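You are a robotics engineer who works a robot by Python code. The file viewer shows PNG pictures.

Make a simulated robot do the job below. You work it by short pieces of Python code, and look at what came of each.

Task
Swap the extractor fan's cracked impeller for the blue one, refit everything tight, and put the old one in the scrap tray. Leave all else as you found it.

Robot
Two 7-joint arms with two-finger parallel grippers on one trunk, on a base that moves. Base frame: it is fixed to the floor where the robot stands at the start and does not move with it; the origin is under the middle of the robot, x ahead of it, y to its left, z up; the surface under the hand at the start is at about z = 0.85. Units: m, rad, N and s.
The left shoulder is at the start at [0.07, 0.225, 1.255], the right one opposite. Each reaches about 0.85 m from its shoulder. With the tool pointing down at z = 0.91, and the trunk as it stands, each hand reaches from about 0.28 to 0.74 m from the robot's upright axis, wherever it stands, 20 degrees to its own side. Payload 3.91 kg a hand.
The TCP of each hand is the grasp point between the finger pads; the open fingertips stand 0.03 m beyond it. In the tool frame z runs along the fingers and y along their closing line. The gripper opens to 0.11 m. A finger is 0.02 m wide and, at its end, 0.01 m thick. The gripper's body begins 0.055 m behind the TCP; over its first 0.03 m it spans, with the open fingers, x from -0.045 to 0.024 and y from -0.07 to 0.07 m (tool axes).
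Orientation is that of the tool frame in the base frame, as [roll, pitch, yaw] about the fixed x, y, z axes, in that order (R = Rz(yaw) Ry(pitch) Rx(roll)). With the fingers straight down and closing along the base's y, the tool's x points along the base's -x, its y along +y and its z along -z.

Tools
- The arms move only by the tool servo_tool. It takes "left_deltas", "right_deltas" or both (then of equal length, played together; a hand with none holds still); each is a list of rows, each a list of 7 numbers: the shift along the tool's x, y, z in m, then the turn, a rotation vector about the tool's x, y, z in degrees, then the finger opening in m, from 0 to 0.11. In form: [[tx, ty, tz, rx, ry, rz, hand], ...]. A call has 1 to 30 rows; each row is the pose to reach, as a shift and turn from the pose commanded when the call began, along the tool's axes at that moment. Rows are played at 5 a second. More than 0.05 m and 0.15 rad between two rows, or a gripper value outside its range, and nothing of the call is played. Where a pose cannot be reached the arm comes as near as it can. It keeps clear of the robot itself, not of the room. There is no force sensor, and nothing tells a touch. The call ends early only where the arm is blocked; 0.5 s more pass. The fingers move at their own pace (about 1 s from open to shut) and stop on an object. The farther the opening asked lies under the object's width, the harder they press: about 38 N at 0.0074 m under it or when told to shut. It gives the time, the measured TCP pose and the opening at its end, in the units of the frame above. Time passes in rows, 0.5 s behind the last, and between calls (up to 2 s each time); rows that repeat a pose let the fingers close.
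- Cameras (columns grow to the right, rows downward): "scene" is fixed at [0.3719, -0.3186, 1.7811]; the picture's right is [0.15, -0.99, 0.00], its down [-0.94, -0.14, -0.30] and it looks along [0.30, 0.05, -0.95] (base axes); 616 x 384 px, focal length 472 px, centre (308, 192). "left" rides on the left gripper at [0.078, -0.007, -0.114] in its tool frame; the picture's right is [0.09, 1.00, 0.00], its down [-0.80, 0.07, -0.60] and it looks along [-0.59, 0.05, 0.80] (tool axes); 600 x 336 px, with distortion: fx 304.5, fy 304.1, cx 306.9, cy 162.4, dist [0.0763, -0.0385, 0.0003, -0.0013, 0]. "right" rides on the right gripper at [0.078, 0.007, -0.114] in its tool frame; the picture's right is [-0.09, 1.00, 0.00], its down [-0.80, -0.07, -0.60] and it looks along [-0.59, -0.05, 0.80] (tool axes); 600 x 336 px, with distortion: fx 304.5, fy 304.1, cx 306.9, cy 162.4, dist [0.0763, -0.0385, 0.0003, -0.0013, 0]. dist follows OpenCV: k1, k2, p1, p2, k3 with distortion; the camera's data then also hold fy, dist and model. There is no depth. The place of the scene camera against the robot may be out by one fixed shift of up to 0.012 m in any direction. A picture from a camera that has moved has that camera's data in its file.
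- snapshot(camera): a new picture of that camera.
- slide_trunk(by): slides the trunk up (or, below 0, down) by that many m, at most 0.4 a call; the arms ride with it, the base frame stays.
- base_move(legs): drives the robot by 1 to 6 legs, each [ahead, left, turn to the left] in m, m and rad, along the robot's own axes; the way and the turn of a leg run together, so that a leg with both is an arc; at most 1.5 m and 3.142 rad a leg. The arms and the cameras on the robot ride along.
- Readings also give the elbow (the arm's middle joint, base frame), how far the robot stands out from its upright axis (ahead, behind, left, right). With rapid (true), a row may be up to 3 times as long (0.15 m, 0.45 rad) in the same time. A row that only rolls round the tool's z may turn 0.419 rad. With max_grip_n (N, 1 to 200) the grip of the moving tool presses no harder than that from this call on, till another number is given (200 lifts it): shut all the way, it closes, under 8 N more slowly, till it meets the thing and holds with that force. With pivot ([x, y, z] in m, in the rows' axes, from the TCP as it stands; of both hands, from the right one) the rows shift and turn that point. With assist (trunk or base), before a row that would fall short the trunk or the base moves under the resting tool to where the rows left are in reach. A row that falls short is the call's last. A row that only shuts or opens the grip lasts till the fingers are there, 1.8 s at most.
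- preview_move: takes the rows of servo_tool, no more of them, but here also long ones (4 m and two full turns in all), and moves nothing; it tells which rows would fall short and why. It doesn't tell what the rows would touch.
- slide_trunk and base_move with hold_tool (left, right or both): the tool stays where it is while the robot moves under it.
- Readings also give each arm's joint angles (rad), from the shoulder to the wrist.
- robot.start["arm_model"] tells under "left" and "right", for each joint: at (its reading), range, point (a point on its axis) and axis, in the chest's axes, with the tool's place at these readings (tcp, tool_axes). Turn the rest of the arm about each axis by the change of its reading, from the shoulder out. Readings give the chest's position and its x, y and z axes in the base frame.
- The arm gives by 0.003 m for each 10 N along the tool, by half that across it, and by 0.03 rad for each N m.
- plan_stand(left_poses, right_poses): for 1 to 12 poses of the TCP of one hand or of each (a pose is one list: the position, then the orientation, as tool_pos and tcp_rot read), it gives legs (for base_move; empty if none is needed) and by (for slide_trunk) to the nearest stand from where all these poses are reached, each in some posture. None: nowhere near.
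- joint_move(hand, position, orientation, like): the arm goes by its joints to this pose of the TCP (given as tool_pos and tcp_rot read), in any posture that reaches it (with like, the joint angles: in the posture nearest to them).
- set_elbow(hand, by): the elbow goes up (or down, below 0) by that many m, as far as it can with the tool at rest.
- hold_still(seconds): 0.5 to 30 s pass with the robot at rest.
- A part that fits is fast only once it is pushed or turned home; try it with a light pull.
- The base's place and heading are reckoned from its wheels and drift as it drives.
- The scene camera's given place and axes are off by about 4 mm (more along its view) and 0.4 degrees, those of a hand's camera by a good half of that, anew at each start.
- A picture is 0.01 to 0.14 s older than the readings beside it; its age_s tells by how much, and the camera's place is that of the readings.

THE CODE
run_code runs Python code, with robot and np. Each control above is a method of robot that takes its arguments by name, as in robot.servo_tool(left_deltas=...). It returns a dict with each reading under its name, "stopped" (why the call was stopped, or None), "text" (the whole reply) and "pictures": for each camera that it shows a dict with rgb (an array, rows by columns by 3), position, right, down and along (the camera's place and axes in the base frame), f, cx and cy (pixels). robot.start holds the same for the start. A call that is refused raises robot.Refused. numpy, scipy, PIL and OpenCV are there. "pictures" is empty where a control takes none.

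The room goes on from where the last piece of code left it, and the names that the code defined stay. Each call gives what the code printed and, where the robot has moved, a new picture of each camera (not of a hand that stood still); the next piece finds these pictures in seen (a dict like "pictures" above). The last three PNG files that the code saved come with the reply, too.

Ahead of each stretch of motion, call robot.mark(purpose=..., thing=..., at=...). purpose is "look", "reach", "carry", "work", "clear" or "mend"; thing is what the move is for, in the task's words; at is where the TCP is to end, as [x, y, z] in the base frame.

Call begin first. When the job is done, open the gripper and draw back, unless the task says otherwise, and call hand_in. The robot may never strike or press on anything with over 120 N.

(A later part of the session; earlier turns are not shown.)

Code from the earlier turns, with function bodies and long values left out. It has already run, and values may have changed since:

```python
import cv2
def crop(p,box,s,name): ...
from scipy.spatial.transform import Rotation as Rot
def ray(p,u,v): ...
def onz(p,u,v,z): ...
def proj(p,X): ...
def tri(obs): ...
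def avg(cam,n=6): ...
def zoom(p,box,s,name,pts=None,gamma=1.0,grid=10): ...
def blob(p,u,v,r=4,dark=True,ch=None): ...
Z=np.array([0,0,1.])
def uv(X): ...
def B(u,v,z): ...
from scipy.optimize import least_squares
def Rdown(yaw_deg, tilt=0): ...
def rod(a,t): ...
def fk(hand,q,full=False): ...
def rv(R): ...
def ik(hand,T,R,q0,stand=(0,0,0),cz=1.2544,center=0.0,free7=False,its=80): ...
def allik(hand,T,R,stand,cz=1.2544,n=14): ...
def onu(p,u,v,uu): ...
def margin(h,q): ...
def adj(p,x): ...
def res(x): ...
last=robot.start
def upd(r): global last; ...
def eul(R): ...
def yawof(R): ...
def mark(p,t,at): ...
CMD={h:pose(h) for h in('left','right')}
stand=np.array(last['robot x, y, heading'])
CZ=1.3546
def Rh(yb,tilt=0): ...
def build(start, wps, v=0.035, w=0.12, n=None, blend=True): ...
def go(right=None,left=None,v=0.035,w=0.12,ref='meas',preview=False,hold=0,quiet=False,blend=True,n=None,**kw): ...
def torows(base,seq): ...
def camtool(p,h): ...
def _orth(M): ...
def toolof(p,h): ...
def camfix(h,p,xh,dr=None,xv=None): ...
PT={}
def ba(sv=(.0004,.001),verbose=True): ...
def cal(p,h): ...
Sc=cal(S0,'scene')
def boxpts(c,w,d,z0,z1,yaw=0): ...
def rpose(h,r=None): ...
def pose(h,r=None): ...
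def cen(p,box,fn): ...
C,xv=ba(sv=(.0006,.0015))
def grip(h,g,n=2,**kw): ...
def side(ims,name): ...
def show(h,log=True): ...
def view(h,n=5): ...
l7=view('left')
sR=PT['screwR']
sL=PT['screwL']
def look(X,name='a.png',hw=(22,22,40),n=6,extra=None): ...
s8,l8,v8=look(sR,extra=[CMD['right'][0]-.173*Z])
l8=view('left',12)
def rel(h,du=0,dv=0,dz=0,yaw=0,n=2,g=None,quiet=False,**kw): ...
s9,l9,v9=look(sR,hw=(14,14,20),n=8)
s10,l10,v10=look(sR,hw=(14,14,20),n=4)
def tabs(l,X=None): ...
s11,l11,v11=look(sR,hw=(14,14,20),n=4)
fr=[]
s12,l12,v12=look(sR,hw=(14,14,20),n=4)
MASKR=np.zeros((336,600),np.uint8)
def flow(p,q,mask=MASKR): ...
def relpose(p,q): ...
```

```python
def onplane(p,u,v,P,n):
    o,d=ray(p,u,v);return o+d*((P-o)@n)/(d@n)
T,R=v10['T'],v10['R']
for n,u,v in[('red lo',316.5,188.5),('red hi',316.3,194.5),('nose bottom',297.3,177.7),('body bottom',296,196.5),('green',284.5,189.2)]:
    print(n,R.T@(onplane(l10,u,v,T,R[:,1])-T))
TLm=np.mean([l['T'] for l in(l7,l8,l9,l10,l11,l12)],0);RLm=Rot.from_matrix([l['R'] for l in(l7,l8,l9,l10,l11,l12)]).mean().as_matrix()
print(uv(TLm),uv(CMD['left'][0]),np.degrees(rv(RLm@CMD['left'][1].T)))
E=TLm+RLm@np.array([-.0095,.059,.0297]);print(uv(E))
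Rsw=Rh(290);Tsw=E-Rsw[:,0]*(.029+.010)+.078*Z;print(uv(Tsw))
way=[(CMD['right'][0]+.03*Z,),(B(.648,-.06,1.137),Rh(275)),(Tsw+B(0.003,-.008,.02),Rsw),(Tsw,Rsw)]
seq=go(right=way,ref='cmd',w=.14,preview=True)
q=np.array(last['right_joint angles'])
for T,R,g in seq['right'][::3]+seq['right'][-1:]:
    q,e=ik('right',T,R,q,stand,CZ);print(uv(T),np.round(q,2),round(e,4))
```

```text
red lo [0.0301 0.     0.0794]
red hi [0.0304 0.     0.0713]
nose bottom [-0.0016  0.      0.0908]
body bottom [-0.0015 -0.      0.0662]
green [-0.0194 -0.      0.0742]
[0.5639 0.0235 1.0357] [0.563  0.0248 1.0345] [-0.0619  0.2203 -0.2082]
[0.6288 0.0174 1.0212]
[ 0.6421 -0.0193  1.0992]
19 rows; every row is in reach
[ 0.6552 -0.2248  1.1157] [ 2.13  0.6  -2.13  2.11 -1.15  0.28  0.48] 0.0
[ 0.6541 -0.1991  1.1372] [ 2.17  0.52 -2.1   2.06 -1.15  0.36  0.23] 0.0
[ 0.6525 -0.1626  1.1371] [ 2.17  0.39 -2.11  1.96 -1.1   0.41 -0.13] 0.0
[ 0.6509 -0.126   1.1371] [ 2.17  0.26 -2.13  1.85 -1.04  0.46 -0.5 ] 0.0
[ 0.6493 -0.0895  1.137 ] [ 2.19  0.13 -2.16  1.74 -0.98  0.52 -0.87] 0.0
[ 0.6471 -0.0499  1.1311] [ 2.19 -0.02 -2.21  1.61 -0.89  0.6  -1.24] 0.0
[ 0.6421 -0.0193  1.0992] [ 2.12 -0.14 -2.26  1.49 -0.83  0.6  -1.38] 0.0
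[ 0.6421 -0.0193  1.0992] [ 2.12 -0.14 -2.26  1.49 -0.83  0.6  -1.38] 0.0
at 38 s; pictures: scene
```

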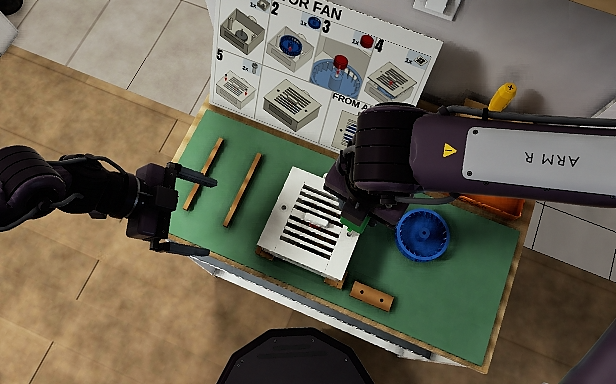

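```python
SEAT={'R':B(.6552,-.2248,1.1125)}
Tsw=E-Rsw[:,0]*(.029+.010)+.0755*Z
mark('work','screwdriver direction slide',Tsw)
way=[(CMD['right'][0]+.034*Z,),(B(.648,-.06,1.141),Rh(280)),(Tsw+B(0.003,-.008,.02),Rsw),(Tsw,Rsw)]
r=go(right=way,ref='cmd',w=.14)
l13=view('left');v13=view('right');s13=view('scene')
tab=lambda x=.029: CMD['right'][0]+CMD['right'][1]@np.array([x,0,.0755])
zoom(l13,(330,70,470,200),7,'a.png',[proj(l13,E),proj(l13,tab())],.7)
zoom(v13,(240,0,380,100),7,'b.png',[proj(v13,E),proj(v13,tab())],.7)
```

```text
t 42.9 19 rows
right cmd [ 0.6421 -0.0193  1.0967] yaw -70.0 | meas-cmd mm [-1.8  0.5  5. ] deg [ 0.33 -0.11  0.47] open 0.0419 q [ 2.133 -0.126 -2.239  1.525 -0.843  0.579 -1.381]
at 43 s; pictures: scene, right, a.png, b.png
```

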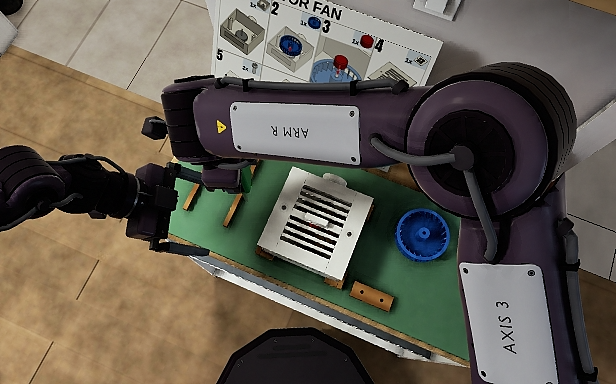

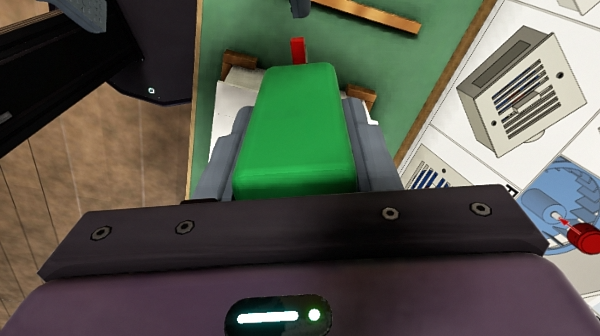

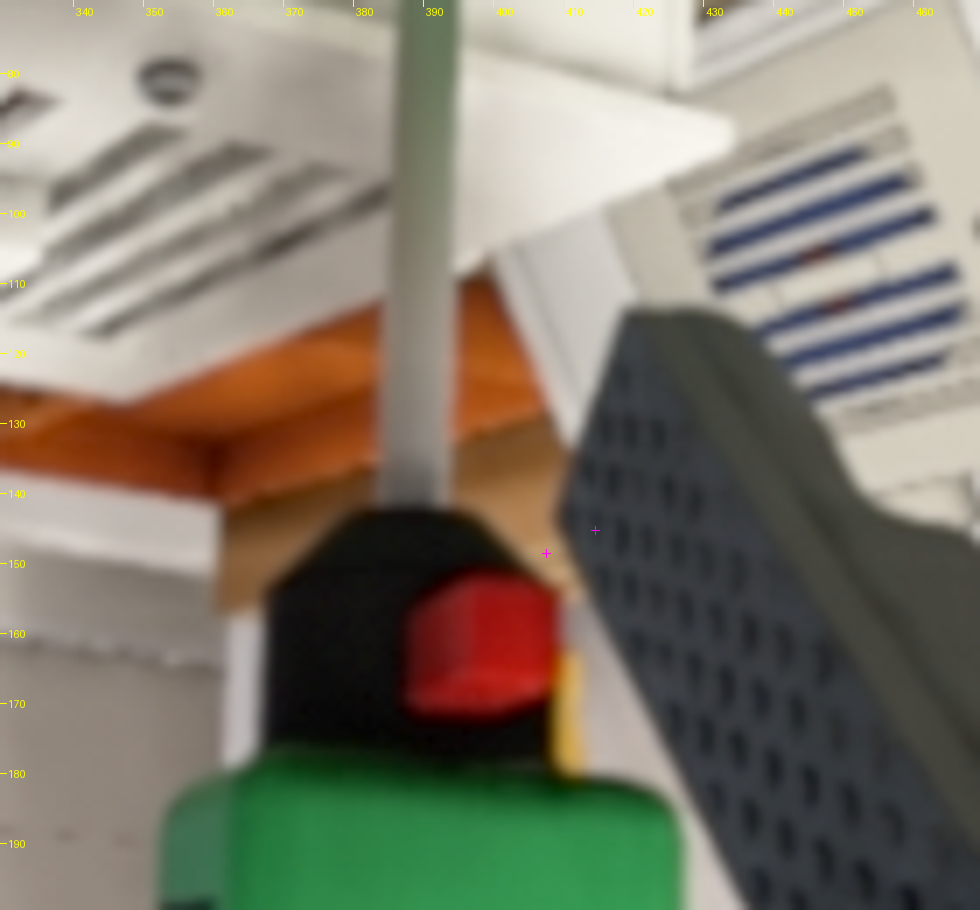

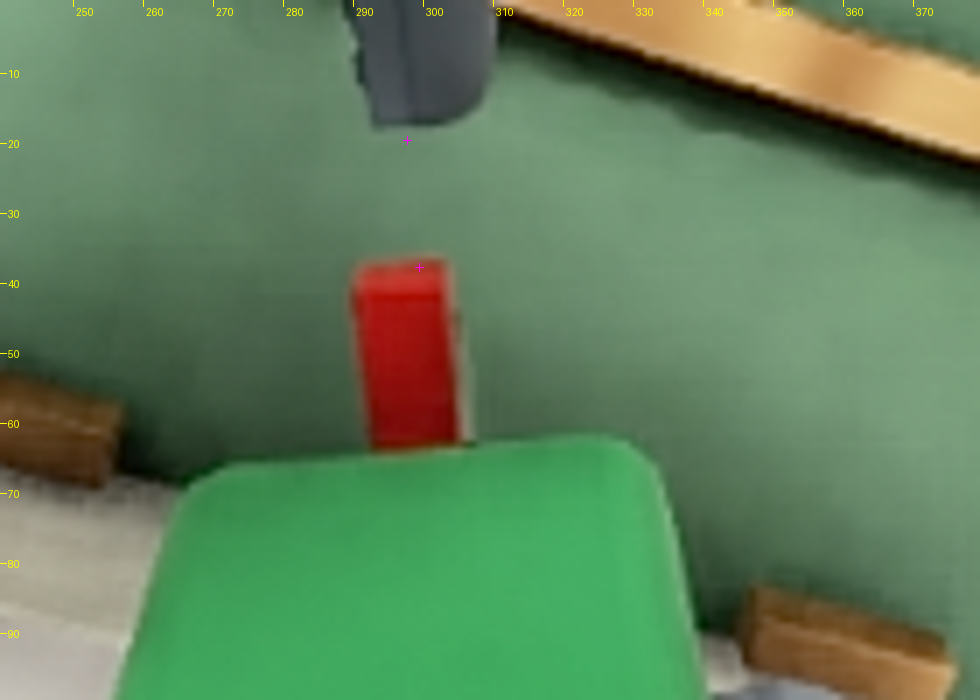

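```python
def anchor(h):
    CMD[h]=show(h)
anchor('right');show('left')
Xt,e=tri([(l13,401.7,161),(v13,296.5,39.3)]);print(uv(Xt),e,v13['R'].T@(Xt-v13['T']))
Xf,e=tri([(l13,408.5,143.3),(v13,293,17.8)]);print(uv(Xf),e,l13['R'].T@(Xf-l13['T']))
print(v13['R'].T@(Xf-Xt))
```

```text
right cmd [ 0.6421 -0.0193  1.0967] yaw -70.0 | meas-cmd mm [-1.8  0.5  5. ] deg [ 0.33 -0.11  0.47] open 0.0419 q [ 2.133 -0.126 -2.239  1.525 -0.843  0.579 -1.381]
left cmd [0.563  0.0248 1.0345] yaw -70.0 | meas-cmd mm [ 0.9 -0.6  1. ] deg [-0.15  0.19 -0.21] open 0.1101 q [ 1.45   1.117 -1.84   1.922 -0.716  0.426  0.759]
[0.6296 0.0078 1.0287] [0.0011 0.0011] [ 0.0284 -0.001   0.0731]
[0.6256 0.017  1.0204] [0.0005 0.0005] [-0.009   0.0557  0.0302]
[ 0.01   -0.0006  0.0084]
at 43 s; pictures: none, as the robot has not moved
```

```python
T,R=CMD['right']
r=go(right=[(T+R@np.array([.004,.0028,.0080]),),(T+R@np.array([.0175,.0028,.0080]),)],ref='cmd',n=6,blend=False)
l14=view('left');v14=view('right')
zoom(l14,(330,70,470,200),6,'a.png',None,.7)
zoom(v14,(240,0,380,100),7,'b.png',None,.7)
```

```text
t 44.7 6 rows
right cmd [ 0.6369 -0.0014  1.0938] yaw -69.5 | meas-cmd mm [-0.4 -1.1  0.8] deg [-0.09  0.05  0.48] open 0.0419 q [ 2.086 -0.169 -2.218  1.447 -0.881  0.581 -1.412]
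at 45 s; pictures: scene, right, a.png, b.png
```

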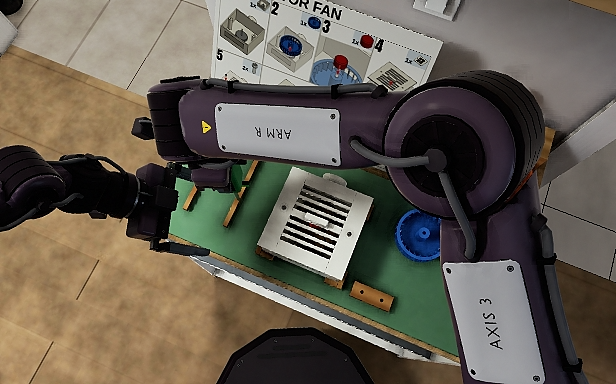

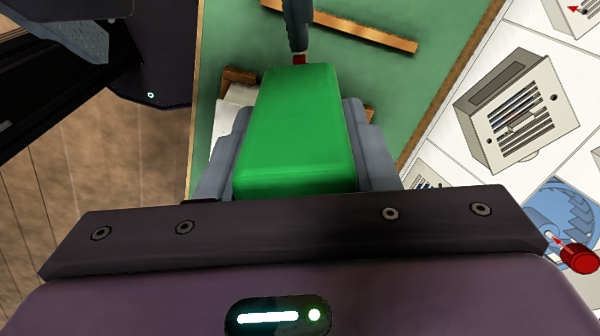

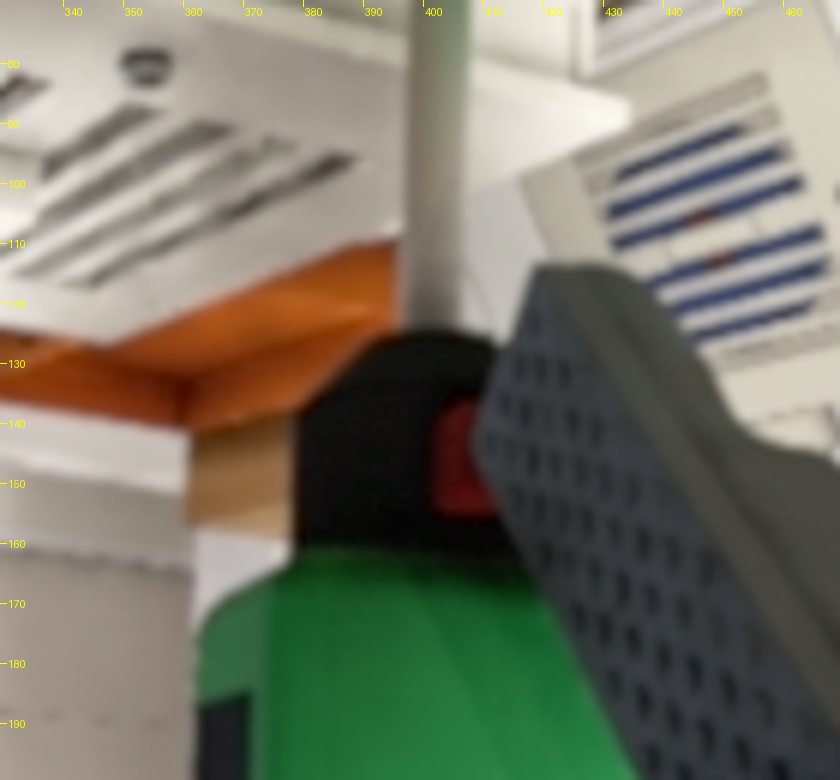

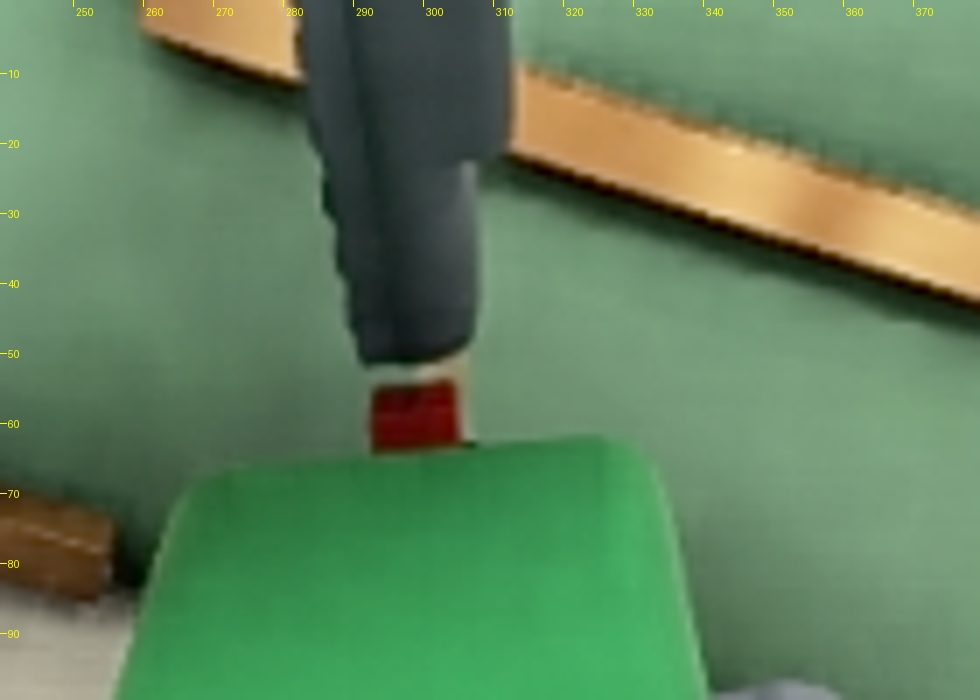

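```python
T,R=CMD['right'];RS=Rh(170)
H=B(.656,-.0928,1.1195)
mark('reach','left screw',H)
r=go(right=[(T-R[:,0]*.018+.012*Z,),(B(.648,-.045,1.135),Rh(270)),(H+.012*Z,Rh(190)),(H,RS)],ref='cmd',w=.14)
s15,l15,v15=look(sL,hw=(14,18,20),n=6)
```

```text
t 48.6 18 rows
right cmd [ 0.656  -0.0928  1.1195] yaw 170.0 | meas-cmd mm [ 0.4 -0.5  0.8] deg [-0.45  0.25  0.38] open 0.0419 q [ 1.981  0.218 -1.962  1.702 -1.229  0.363  0.499]
at 49 s; pictures: scene, right, a.png
```

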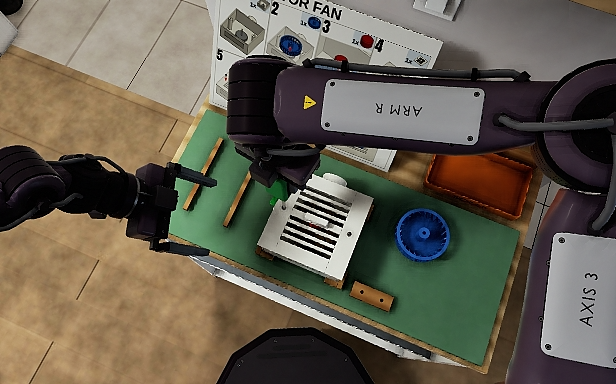

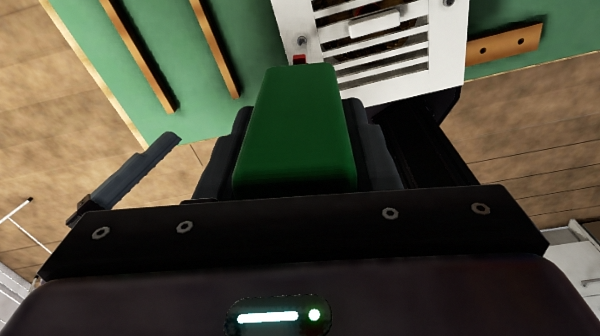

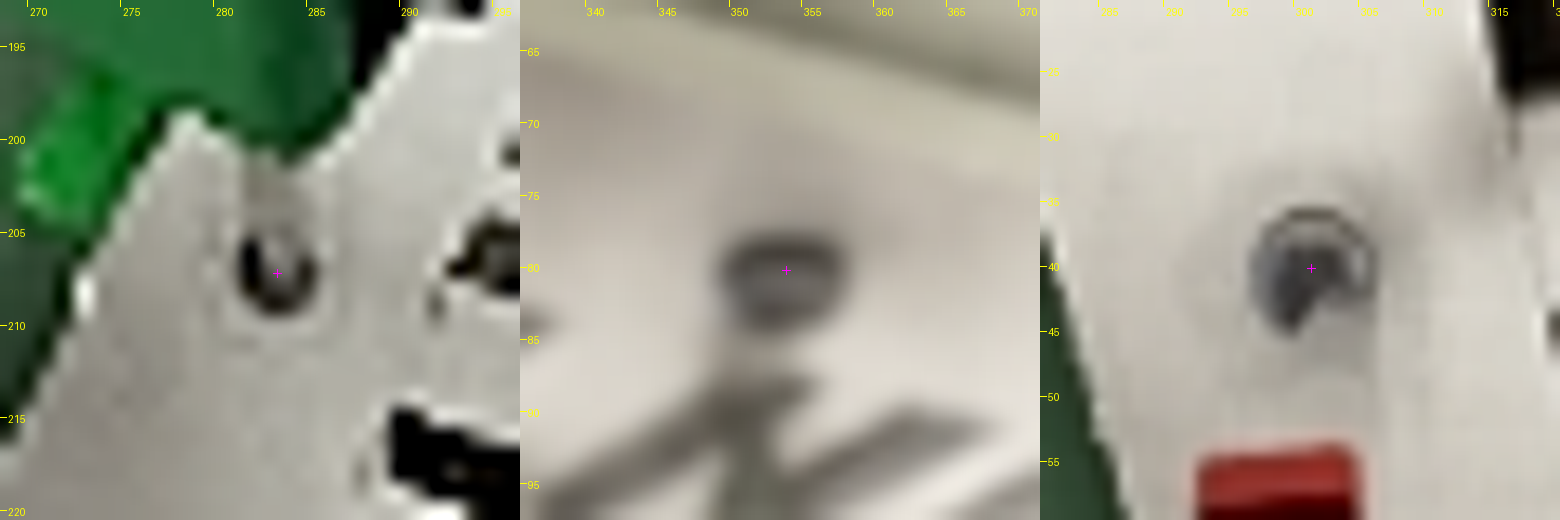

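```python
anchor('right')
T,R=CMD['right'];tipnow=T+R[:,2]*.175;print(uv(tipnow))
tipL=(tipnow+B(.00085,.002,0))*[1,1,0];print(uv(tipL))
mark('work','left screw',tipL+1.1075*Z)
r=go(right=[(tipL+1.118*Z,RS),(tipL+1.1120*Z,RS)],ref='cmd',n=4,blend=False)
s16,l16,v16=look(sL,hw=(14,18,20),n=4);print(tabs(l16))
```

```text
right cmd [ 0.656  -0.0928  1.1195] yaw 170.0 | meas-cmd mm [ 0.4 -0.5  0.8] deg [-0.45  0.25  0.38] open 0.0419 q [ 1.981  0.218 -1.962  1.702 -1.229  0.363  0.499]
[ 0.6556 -0.0947  0.9454]
[ 0.6565 -0.0927  0.    ]
t 49.6 4 rows
right cmd [ 0.6565 -0.0927  1.112 ] yaw 170.0 | meas-cmd mm [-0.5  0.8  0. ] deg [ 0.   -0.19 -0.15] open 0.0419 q [ 1.965  0.222 -1.965  1.709 -1.216  0.335  0.515]
(array([330.98, 185.4 ]), array([351.5, 180. ]))
at 50 s; pictures: scene, right, a.png
```

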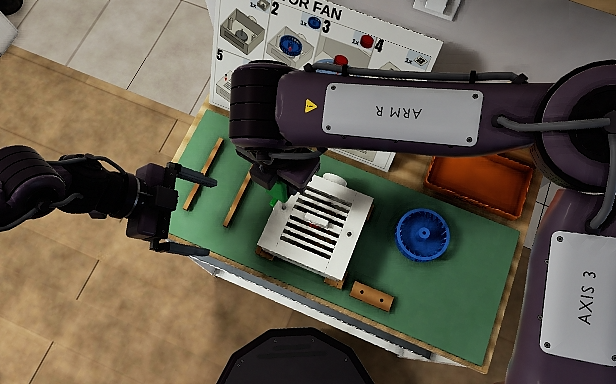

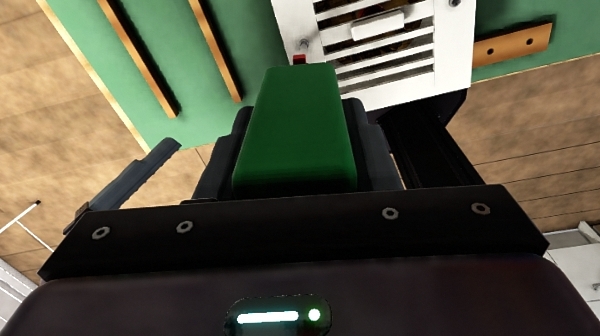

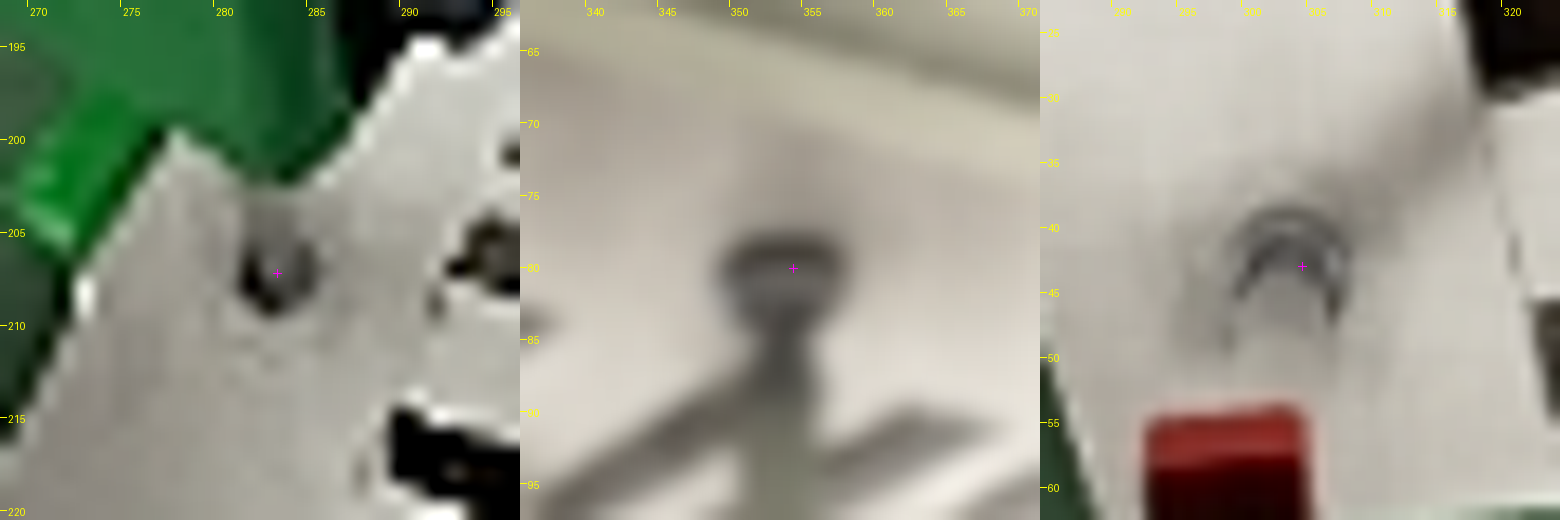

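```python
def track(n=8,hold=None):
    for i in range(n):
        l=cal(robot.snapshot(camera='left')['pictures']['left'],'left');print(tabs(l)[0],end=' ')
    print()
r=rel('right',0,0,-4.5,n=2,hold=1)
track(6)
s17,l17,v17=look(sL,hw=(14,18,20),n=3);print(tabs(l17));relpose(v16,v17)
```

```text
t 50.3 3 rows
right cmd [ 0.6565 -0.0927  1.1075] yaw 170.0 | meas-cmd mm [-0.7  1.   4.5] deg [-0.09 -0.24 -0.22] open 0.0419 q [ 1.963  0.218 -1.967  1.702 -1.216  0.335  0.513]
[331.92 186.2 ] [331.79 186.73] [332.05 187.82] [331.92 188.94] [331.08 188.84] [331.21 188.89] 
(array([331.35, 188.85]), array([367.78, 190.17]))
59 shift mm [-0.37  0.18  3.61] rot deg [-0.06  0.03 -0.13] med 0.21
at 60 s; pictures: scene, right, a.png
```

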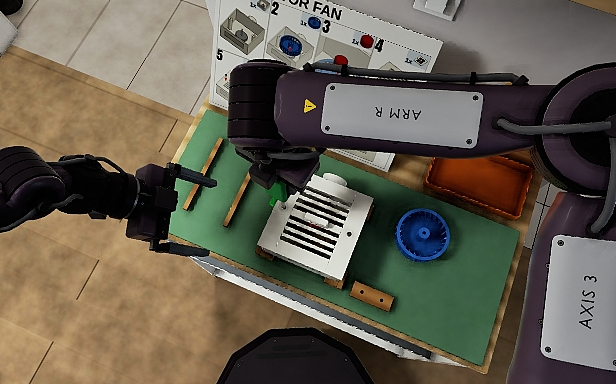

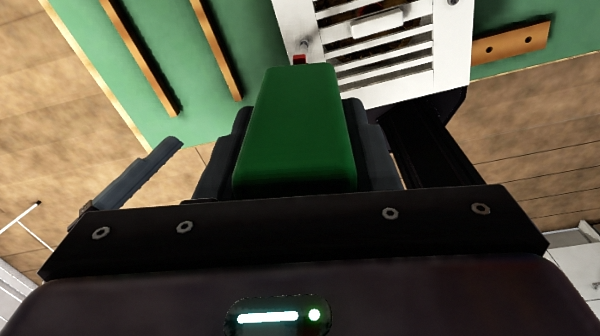

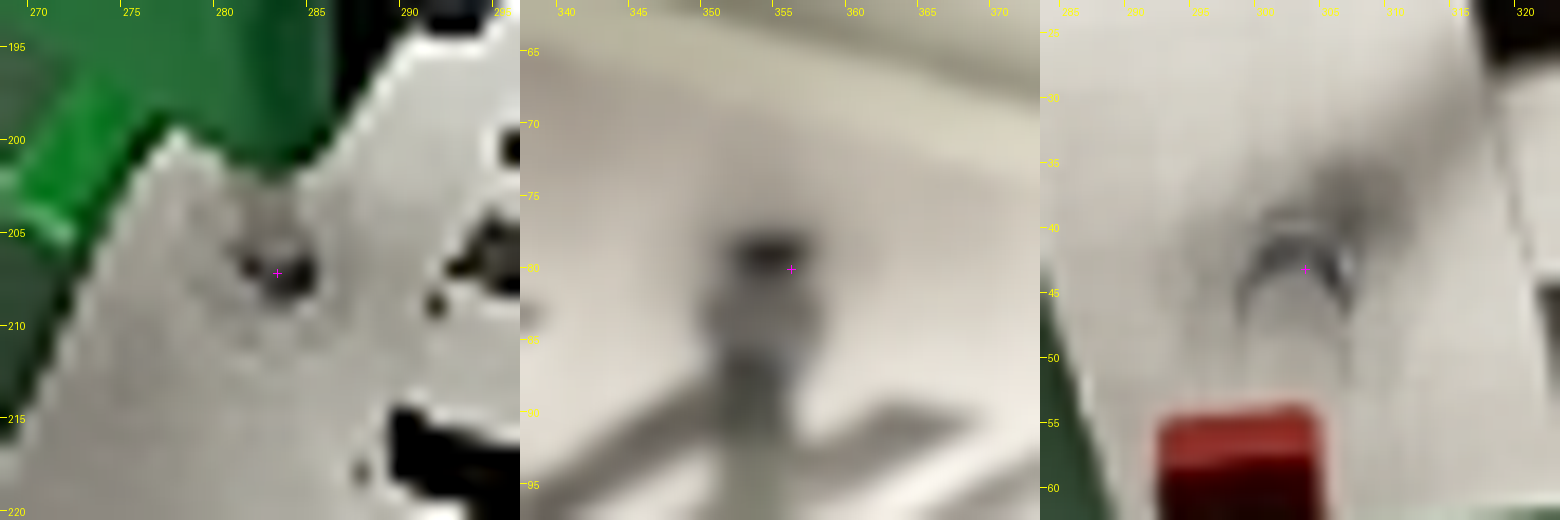

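```python
mark('carry','left screw',CMD['right'][0]+.035*Z)
r=rel('right',0,0,33,n=5)
s18,l18,v18=look(sL+.015*Z,hw=(20,30,30),n=4)
```

```text
t 62.6 5 rows
right cmd [ 0.6565 -0.0927  1.1405] yaw 170.0 | meas-cmd mm [-0.2 -0.5  0.2] deg [ 0.19 -0.19 -0.14] open 0.0419 q [ 2.025  0.23  -1.943  1.719 -1.243  0.391  0.517]
at 63 s; pictures: scene, right, a.png
```

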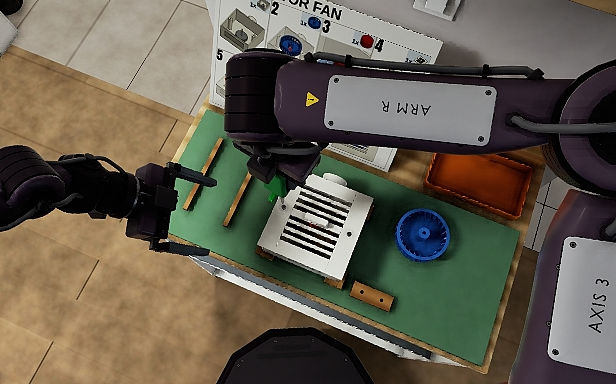

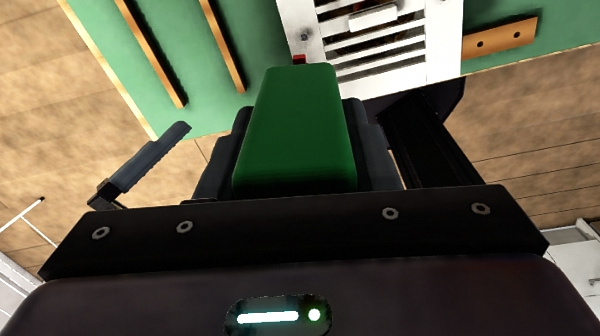

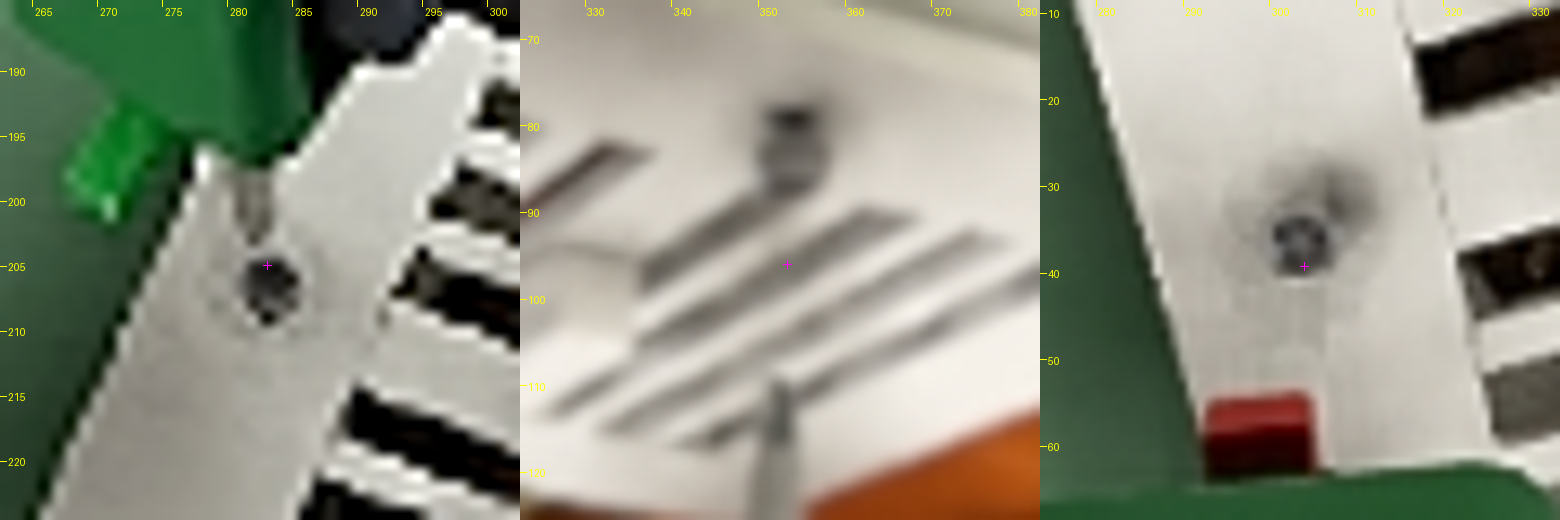

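```python
H=B(.6553,-.2240,1.1185)
mark('reach','right screw',H)
r=go(right=[(B(.6553,-.215,1.1405),),(H+.012*Z,),(H,)],ref='cmd',v=.03)
s19,l19,v19=look(sR,hw=(14,14,20),n=5)
```

```text
t 64.4 7 rows
right cmd [ 0.6553 -0.224   1.1185] yaw 170.0 | meas-cmd mm [-0.4  0.4 -1.2] deg [ 0.19 -0.18 -0.15] open 0.0419 q [ 2.059  0.649 -2.019  2.128 -1.244  0.244  0.476]
at 64 s; pictures: scene, right, a.png
```

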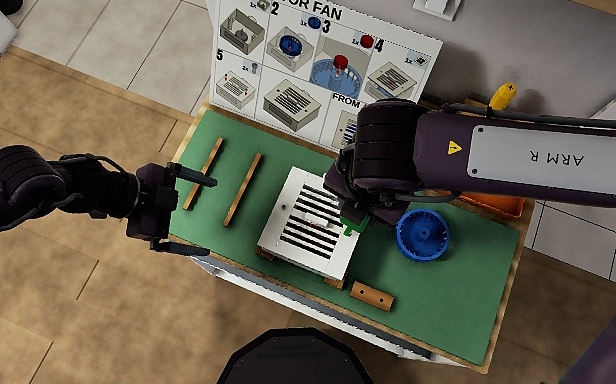

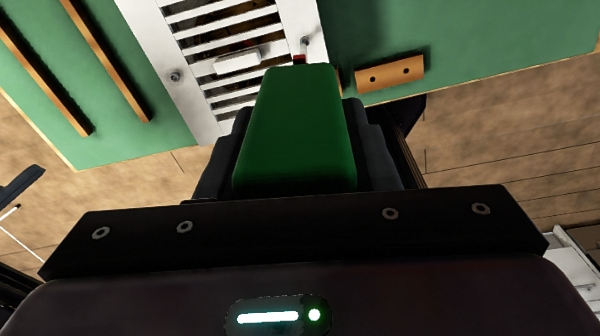

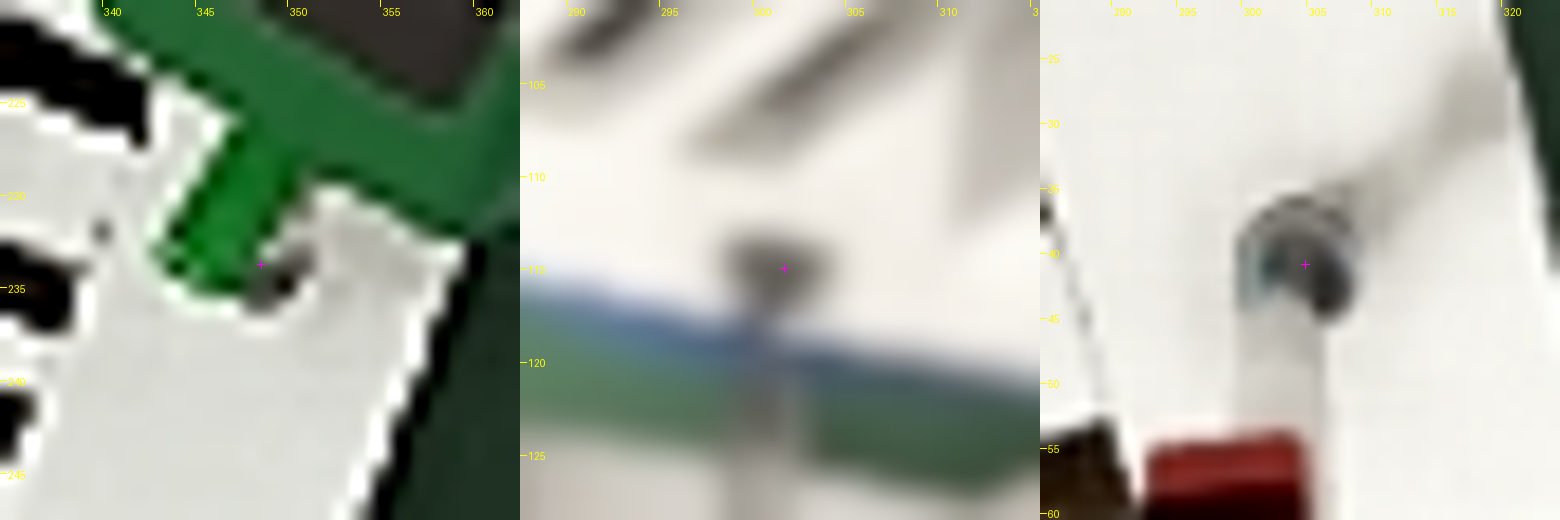

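```python
tipR=B(.6559,-.2249,0)
mark('work','right screw',tipR+1.1075*Z)
r=go(right=[(tipR+1.1165*Z,),(tipR+1.1075*Z,)],ref='cmd',n=5,hold=12,blend=False)
track(2)
s20,l20,v20=look(sR,hw=(14,14,20),n=1);print(tabs(l20));relpose(v19,v20)
```

```text
t 67.8 17 rows
right cmd [ 0.6559 -0.2249  1.1075] yaw 170.0 | meas-cmd mm [-0.2 -0.4  8.4] deg [-0.01 -0.13 -0.21] open 0.0419 q [ 2.046  0.646 -2.026  2.114 -1.243  0.237  0.464]
[282.92 191.43] [283.07 191.39] 
(array([282.78, 191.32]), array([310.  , 192.92]))
80 shift mm [ 0.78 -0.29 -2.57] rot deg [-0.13  0.03 -0.06] med 0.2
at 73 s; pictures: scene, a.png
```

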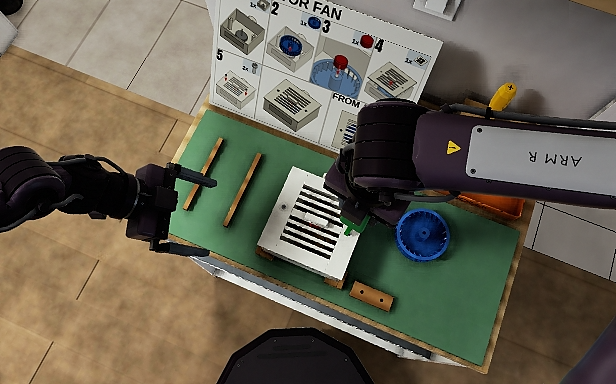

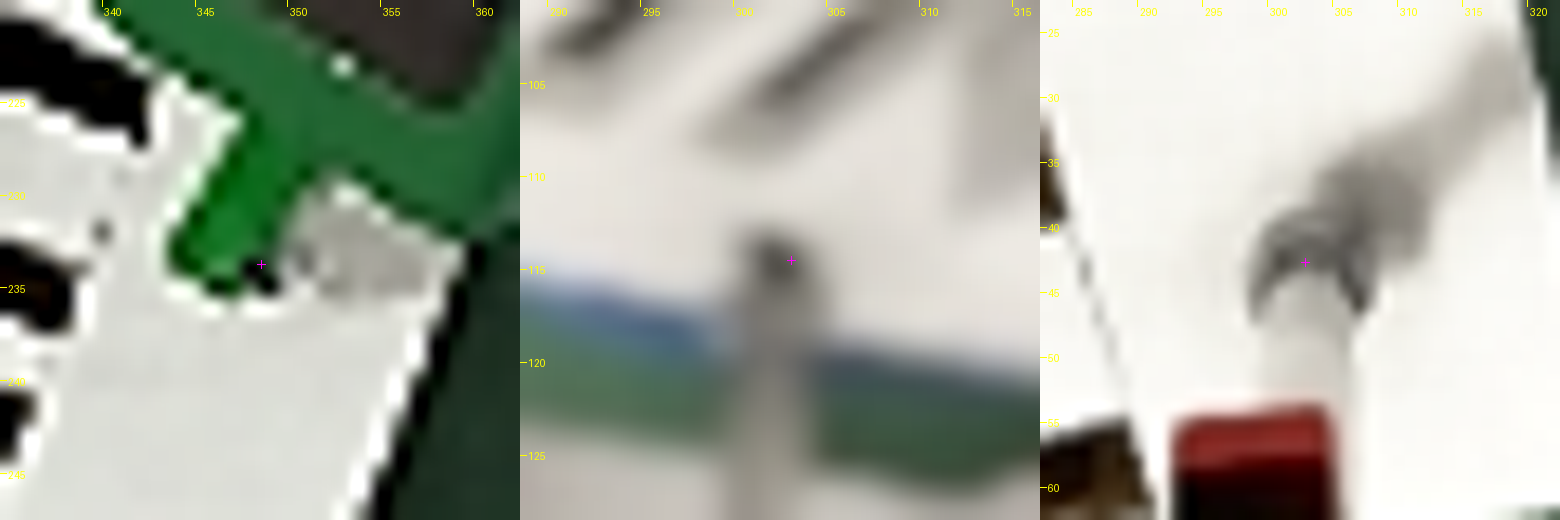

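```python
H=B(.9830,-.4835,1.104)
mark('carry','screwdriver to its rack',H)
way=[(CMD['right'][0]+.034*Z,),(B(.76,-.33,1.14),Rh(85)),(B(.90,-.44,1.125),Rh(15)),(H+.008*Z,Rh(0)),(H,Rh(0))]
r=go(right=way,ref='cmd',w=.14)
v21=view('right');s21=view('scene');l21=view('left')
hole=PT['ghole']
side([zoom(v21,(280,20,330,70),11,None,[proj(v21,hole)],.8,grid=5),zoom(s21,(505,110,555,160),11,None,[proj(s21,hole)],.7,grid=5)],'a.png')
zoom(l21,(270,60,400,130),9,'b.png')
```

```text
t 80.3 26 rows
right cmd [ 0.983  -0.4835  1.104 ] yaw -0.0 | meas-cmd mm [-1.  -2.3 -0.8] deg [ 0.25 -0.03  0.22] open 0.0419 q [ 1.82   0.726 -2.255  0.7   -1.365  0.513  1.97 ]
at 80 s; pictures: scene, right, a.png, b.png
```

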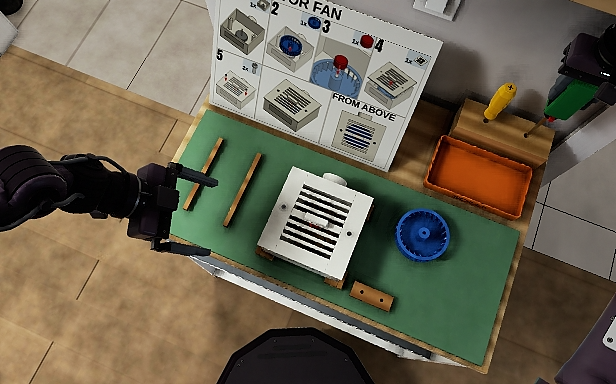

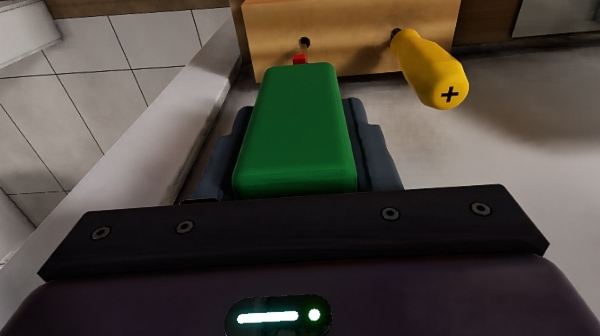

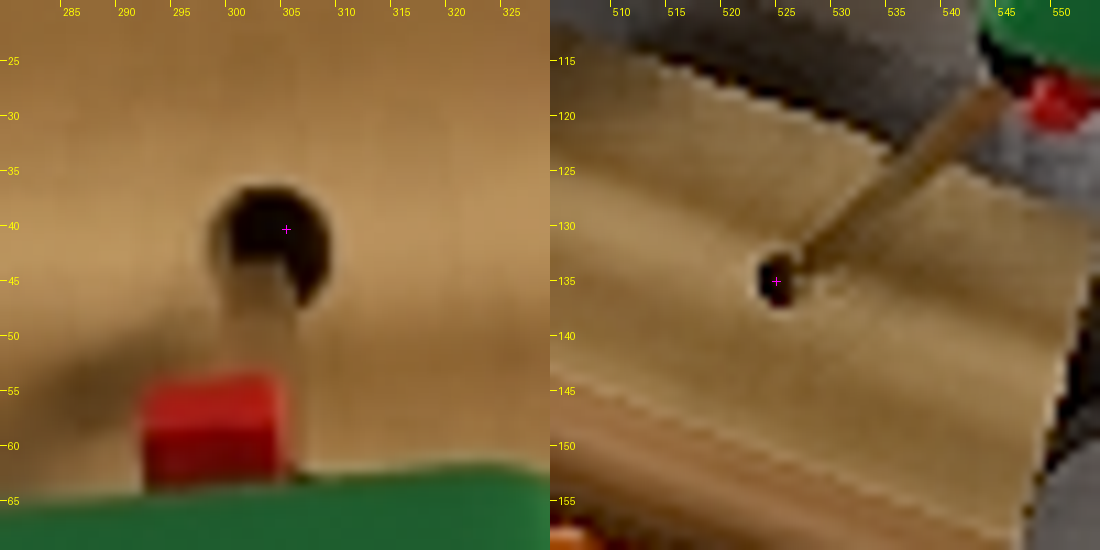

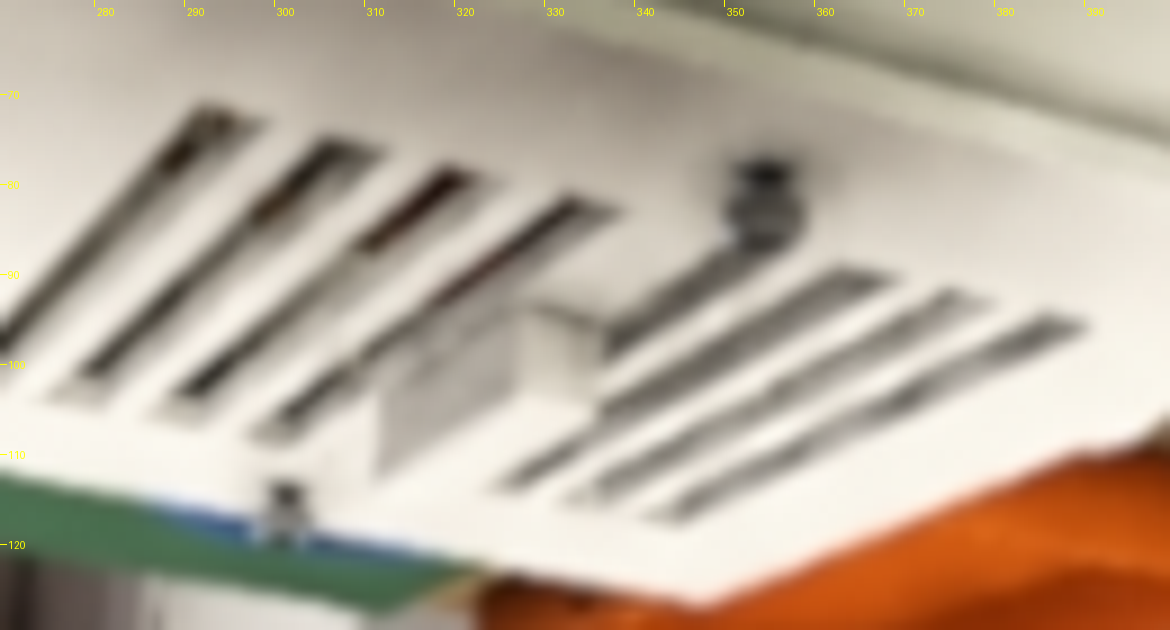

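```python
G2=B(.9835,-.4829,1.0338)
mark('carry','screwdriver into its rack',G2)
r=go(right=[(G2+.062*Z,),(G2,)],ref='cmd',v=.02,blend=False)
Tm,Rm=rpose('right')
assert Tm[2]<1.037
GRACK2=CMD['right']
mark('clear','screwdriver',B(.9835,-.4829,1.118))
r=grip('right',.062,n=1)
v22=view('right',2)
r=go(right=[(G2+.083*Z,)],ref='cmd',v=.03)
v23=view('right',3)
print(uv(onz(v23,*cen(v23,(285,98,315,126),lambda a:np.clip(a[...,0]-90,0,100)),1.0744)))
```

```text
t 82.0 6 rows
right cmd [ 0.9835 -0.4829  1.0338] yaw -0.0 | meas-cmd mm [-1.9 -1.1 -0.7] deg [ 0.3  -0.05  0.23] open 0.0419 q [ 1.655  0.714 -2.201  0.656 -1.239  0.49   2.012]
t 82.8 opening 0.0619
t 84.3 5 rows
right cmd [ 0.9835 -0.4829  1.1168] yaw -0.0 | meas-cmd mm [-1.8 -1.6 -1.3] deg [ 0.2   0.25 -0.25] open 0.0619 q [ 1.836  0.71  -2.267  0.675 -1.391  0.534  1.957]
[ 0.9824 -0.4844  1.0744]
at 84 s; pictures: scene, right
```

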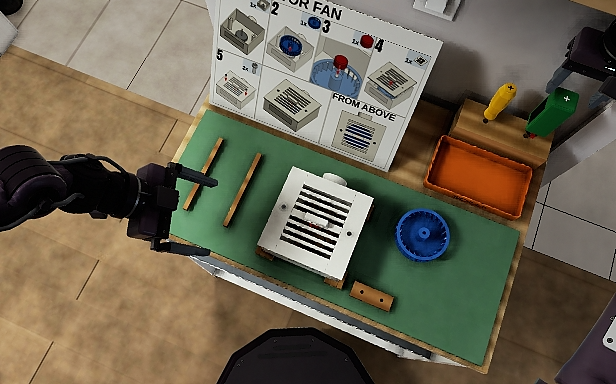

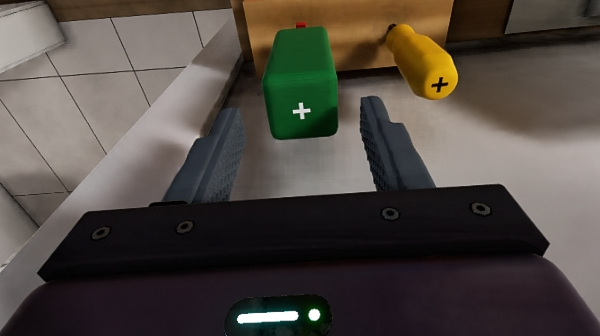

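```python
c2=C['L2']
for n,a,b in[('nearL',(327,103.6),(265,64)),('farL',(335.8,105),(262,74)),('nearR',(311.5,113),(231,46.5))]:
    X,e=tri([(l21,*a),(c2,*b)]);print(n,uv(X),e)
print(uv(onz(l21,327.3,94,.933)),uv(onz(l21,336.5,96,.933)))
for n,a,b in[('rail1 F',(225.3,224.5),(377,65)),('rail1 B',(259,153.5),(319,145.5)),('rail2 F',(185.5,207.5),(422,93.5)),('rail2 B',(221,138),(360,165.5))]:
    X,e=tri([(Sc,*a),(c2,*b)]);print(n,uv(X),e)
zoom(v19,(60,0,460,150),3.8,'a.png',gamma=1)
zoom(v18,(290,0,480,110),7,'b.png',gamma=.7)
```

```text
nearL [ 0.6461 -0.1378  0.9473] [0.0004 0.0004]
farL [ 0.6576 -0.1362  0.9478] [0.0011 0.0011]
nearR [ 0.6476 -0.181   0.9461] [0.0002 0.0002]
[ 0.6504 -0.1463  0.933 ] [ 0.6619 -0.1461  0.933 ]
rail1 F [0.5943 0.0124 0.8629] [0.0004 0.0004]
rail1 B [0.7639 0.0146 0.8565] [0. 0.]
rail2 F [0.5957 0.1027 0.862 ] [0.0005 0.0005]
rail2 B [0.7652 0.1059 0.8553] [0.001 0.001]
at 84 s; pictures: a.png, b.png
```

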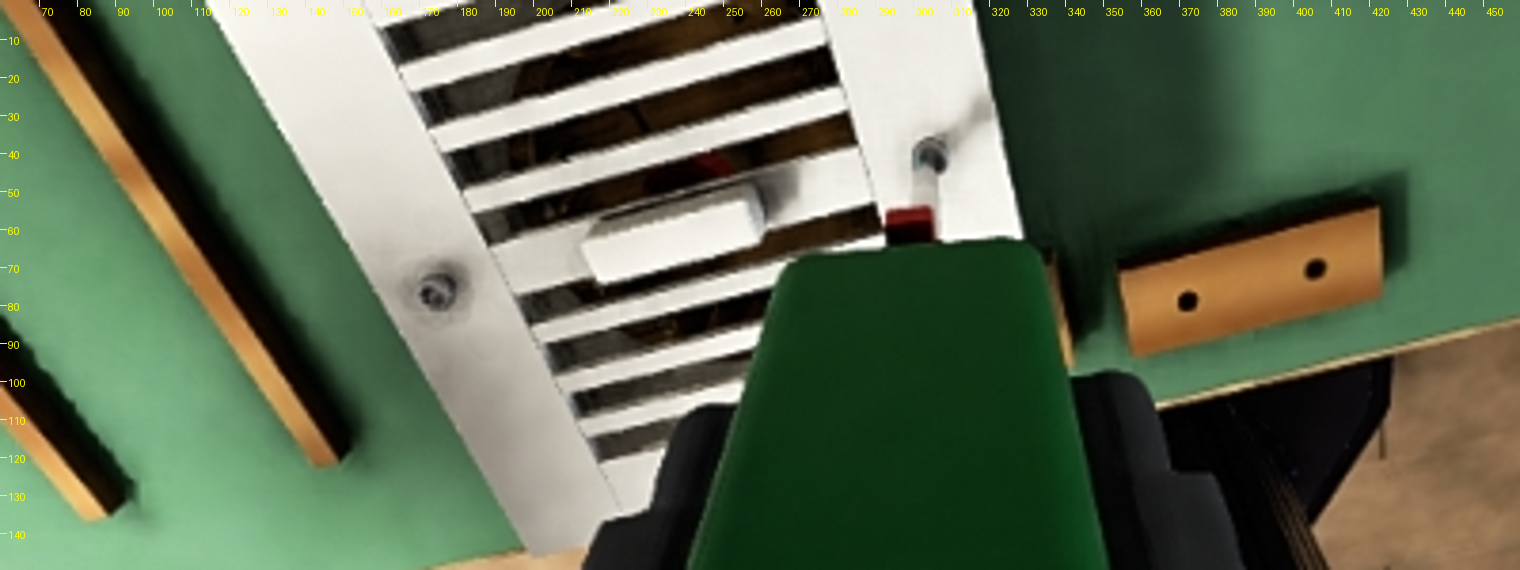

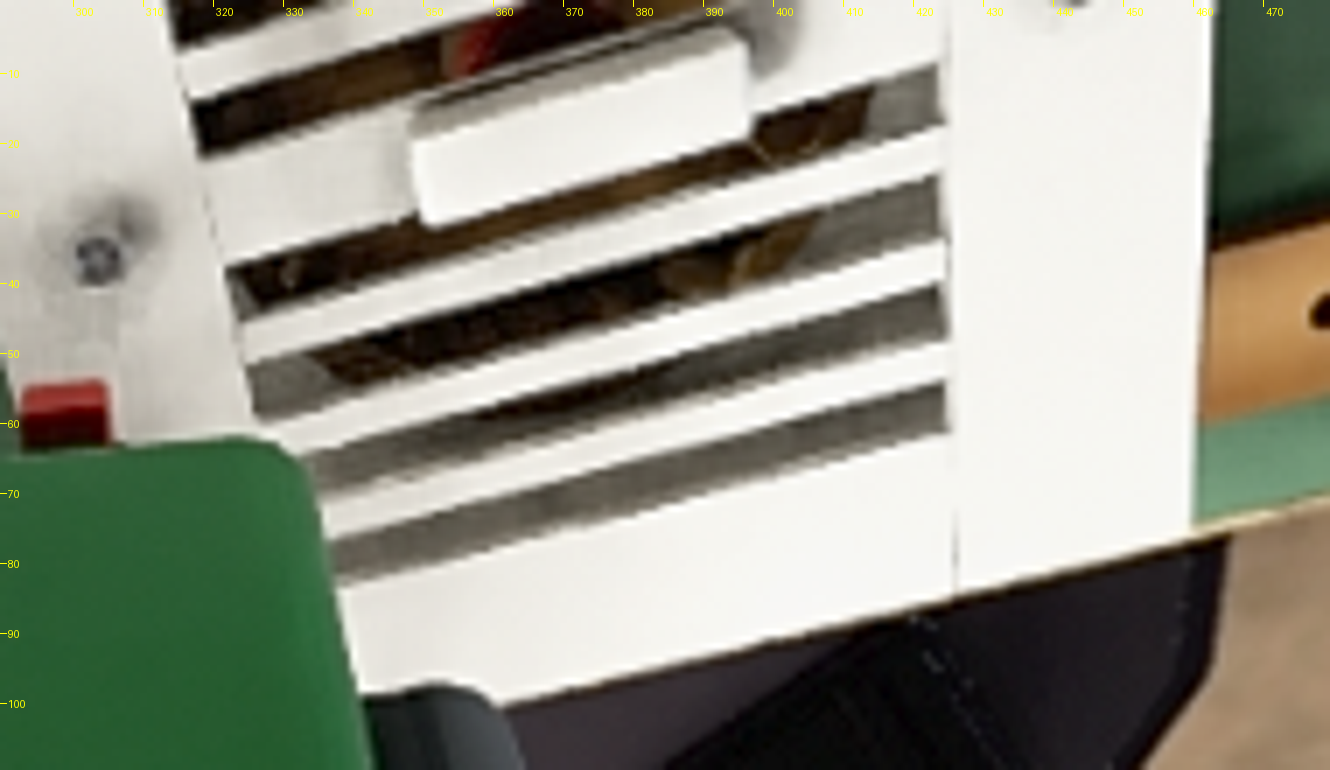

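```python
CMD['left']=(TLm,RLm);LOBS=(TLm.copy(),RLm.copy())
HC=B(.6536,-.1590,.9660);RC=Rh(-90.55)
RW=(B(.66,-.335,1.04),Rh(90,18),.05)
wl=[(B(.61,-.07,1.025),Rh(-82,18),.07),(HC+.024*Z,RC,.04)]
wr=[(B(.90,-.46,1.115),Rh(20)),RW]
go(right=wr,left=wl,ref='cmd',preview=True)
mark('reach','grille',HC)
r=go(right=wr,left=wl,ref='cmd')
l24=view('left');v24=view('right');s24=view('scene')
hp=boxpts(B(.6536,-.159,0),.044,.012,.933,.947,-.55)
zoom(l24,(200,0,420,200),5,'a.png',proj(l24,hp),1.2)
zoom(v24,(150,0,480,200),4,'b.png',proj(v24,np.vstack([hp,sR])),1)
```

```text
16 rows; every row is in reach
t 88.6 16 rows
right cmd [ 0.66  -0.335  1.04 ] yaw 90.0 | meas-cmd mm [ 0.   0.3 -1.5] deg [ 0.19  0.26 -0.14] open 0.0506 q [ 1.918  1.396 -2.201  2.316 -1.007 -0.065  1.288]
left cmd [ 0.6536 -0.159   0.99  ] yaw -90.5 | meas-cmd mm [ 0.5 -2.  -1.1] deg [-0.01  0.   -0.13] open 0.0407 q [ 1.592 -0.038 -1.923  1.449 -1.218  0.061  1.045]
at 89 s; pictures: scene, right, left, a.png, b.png
```

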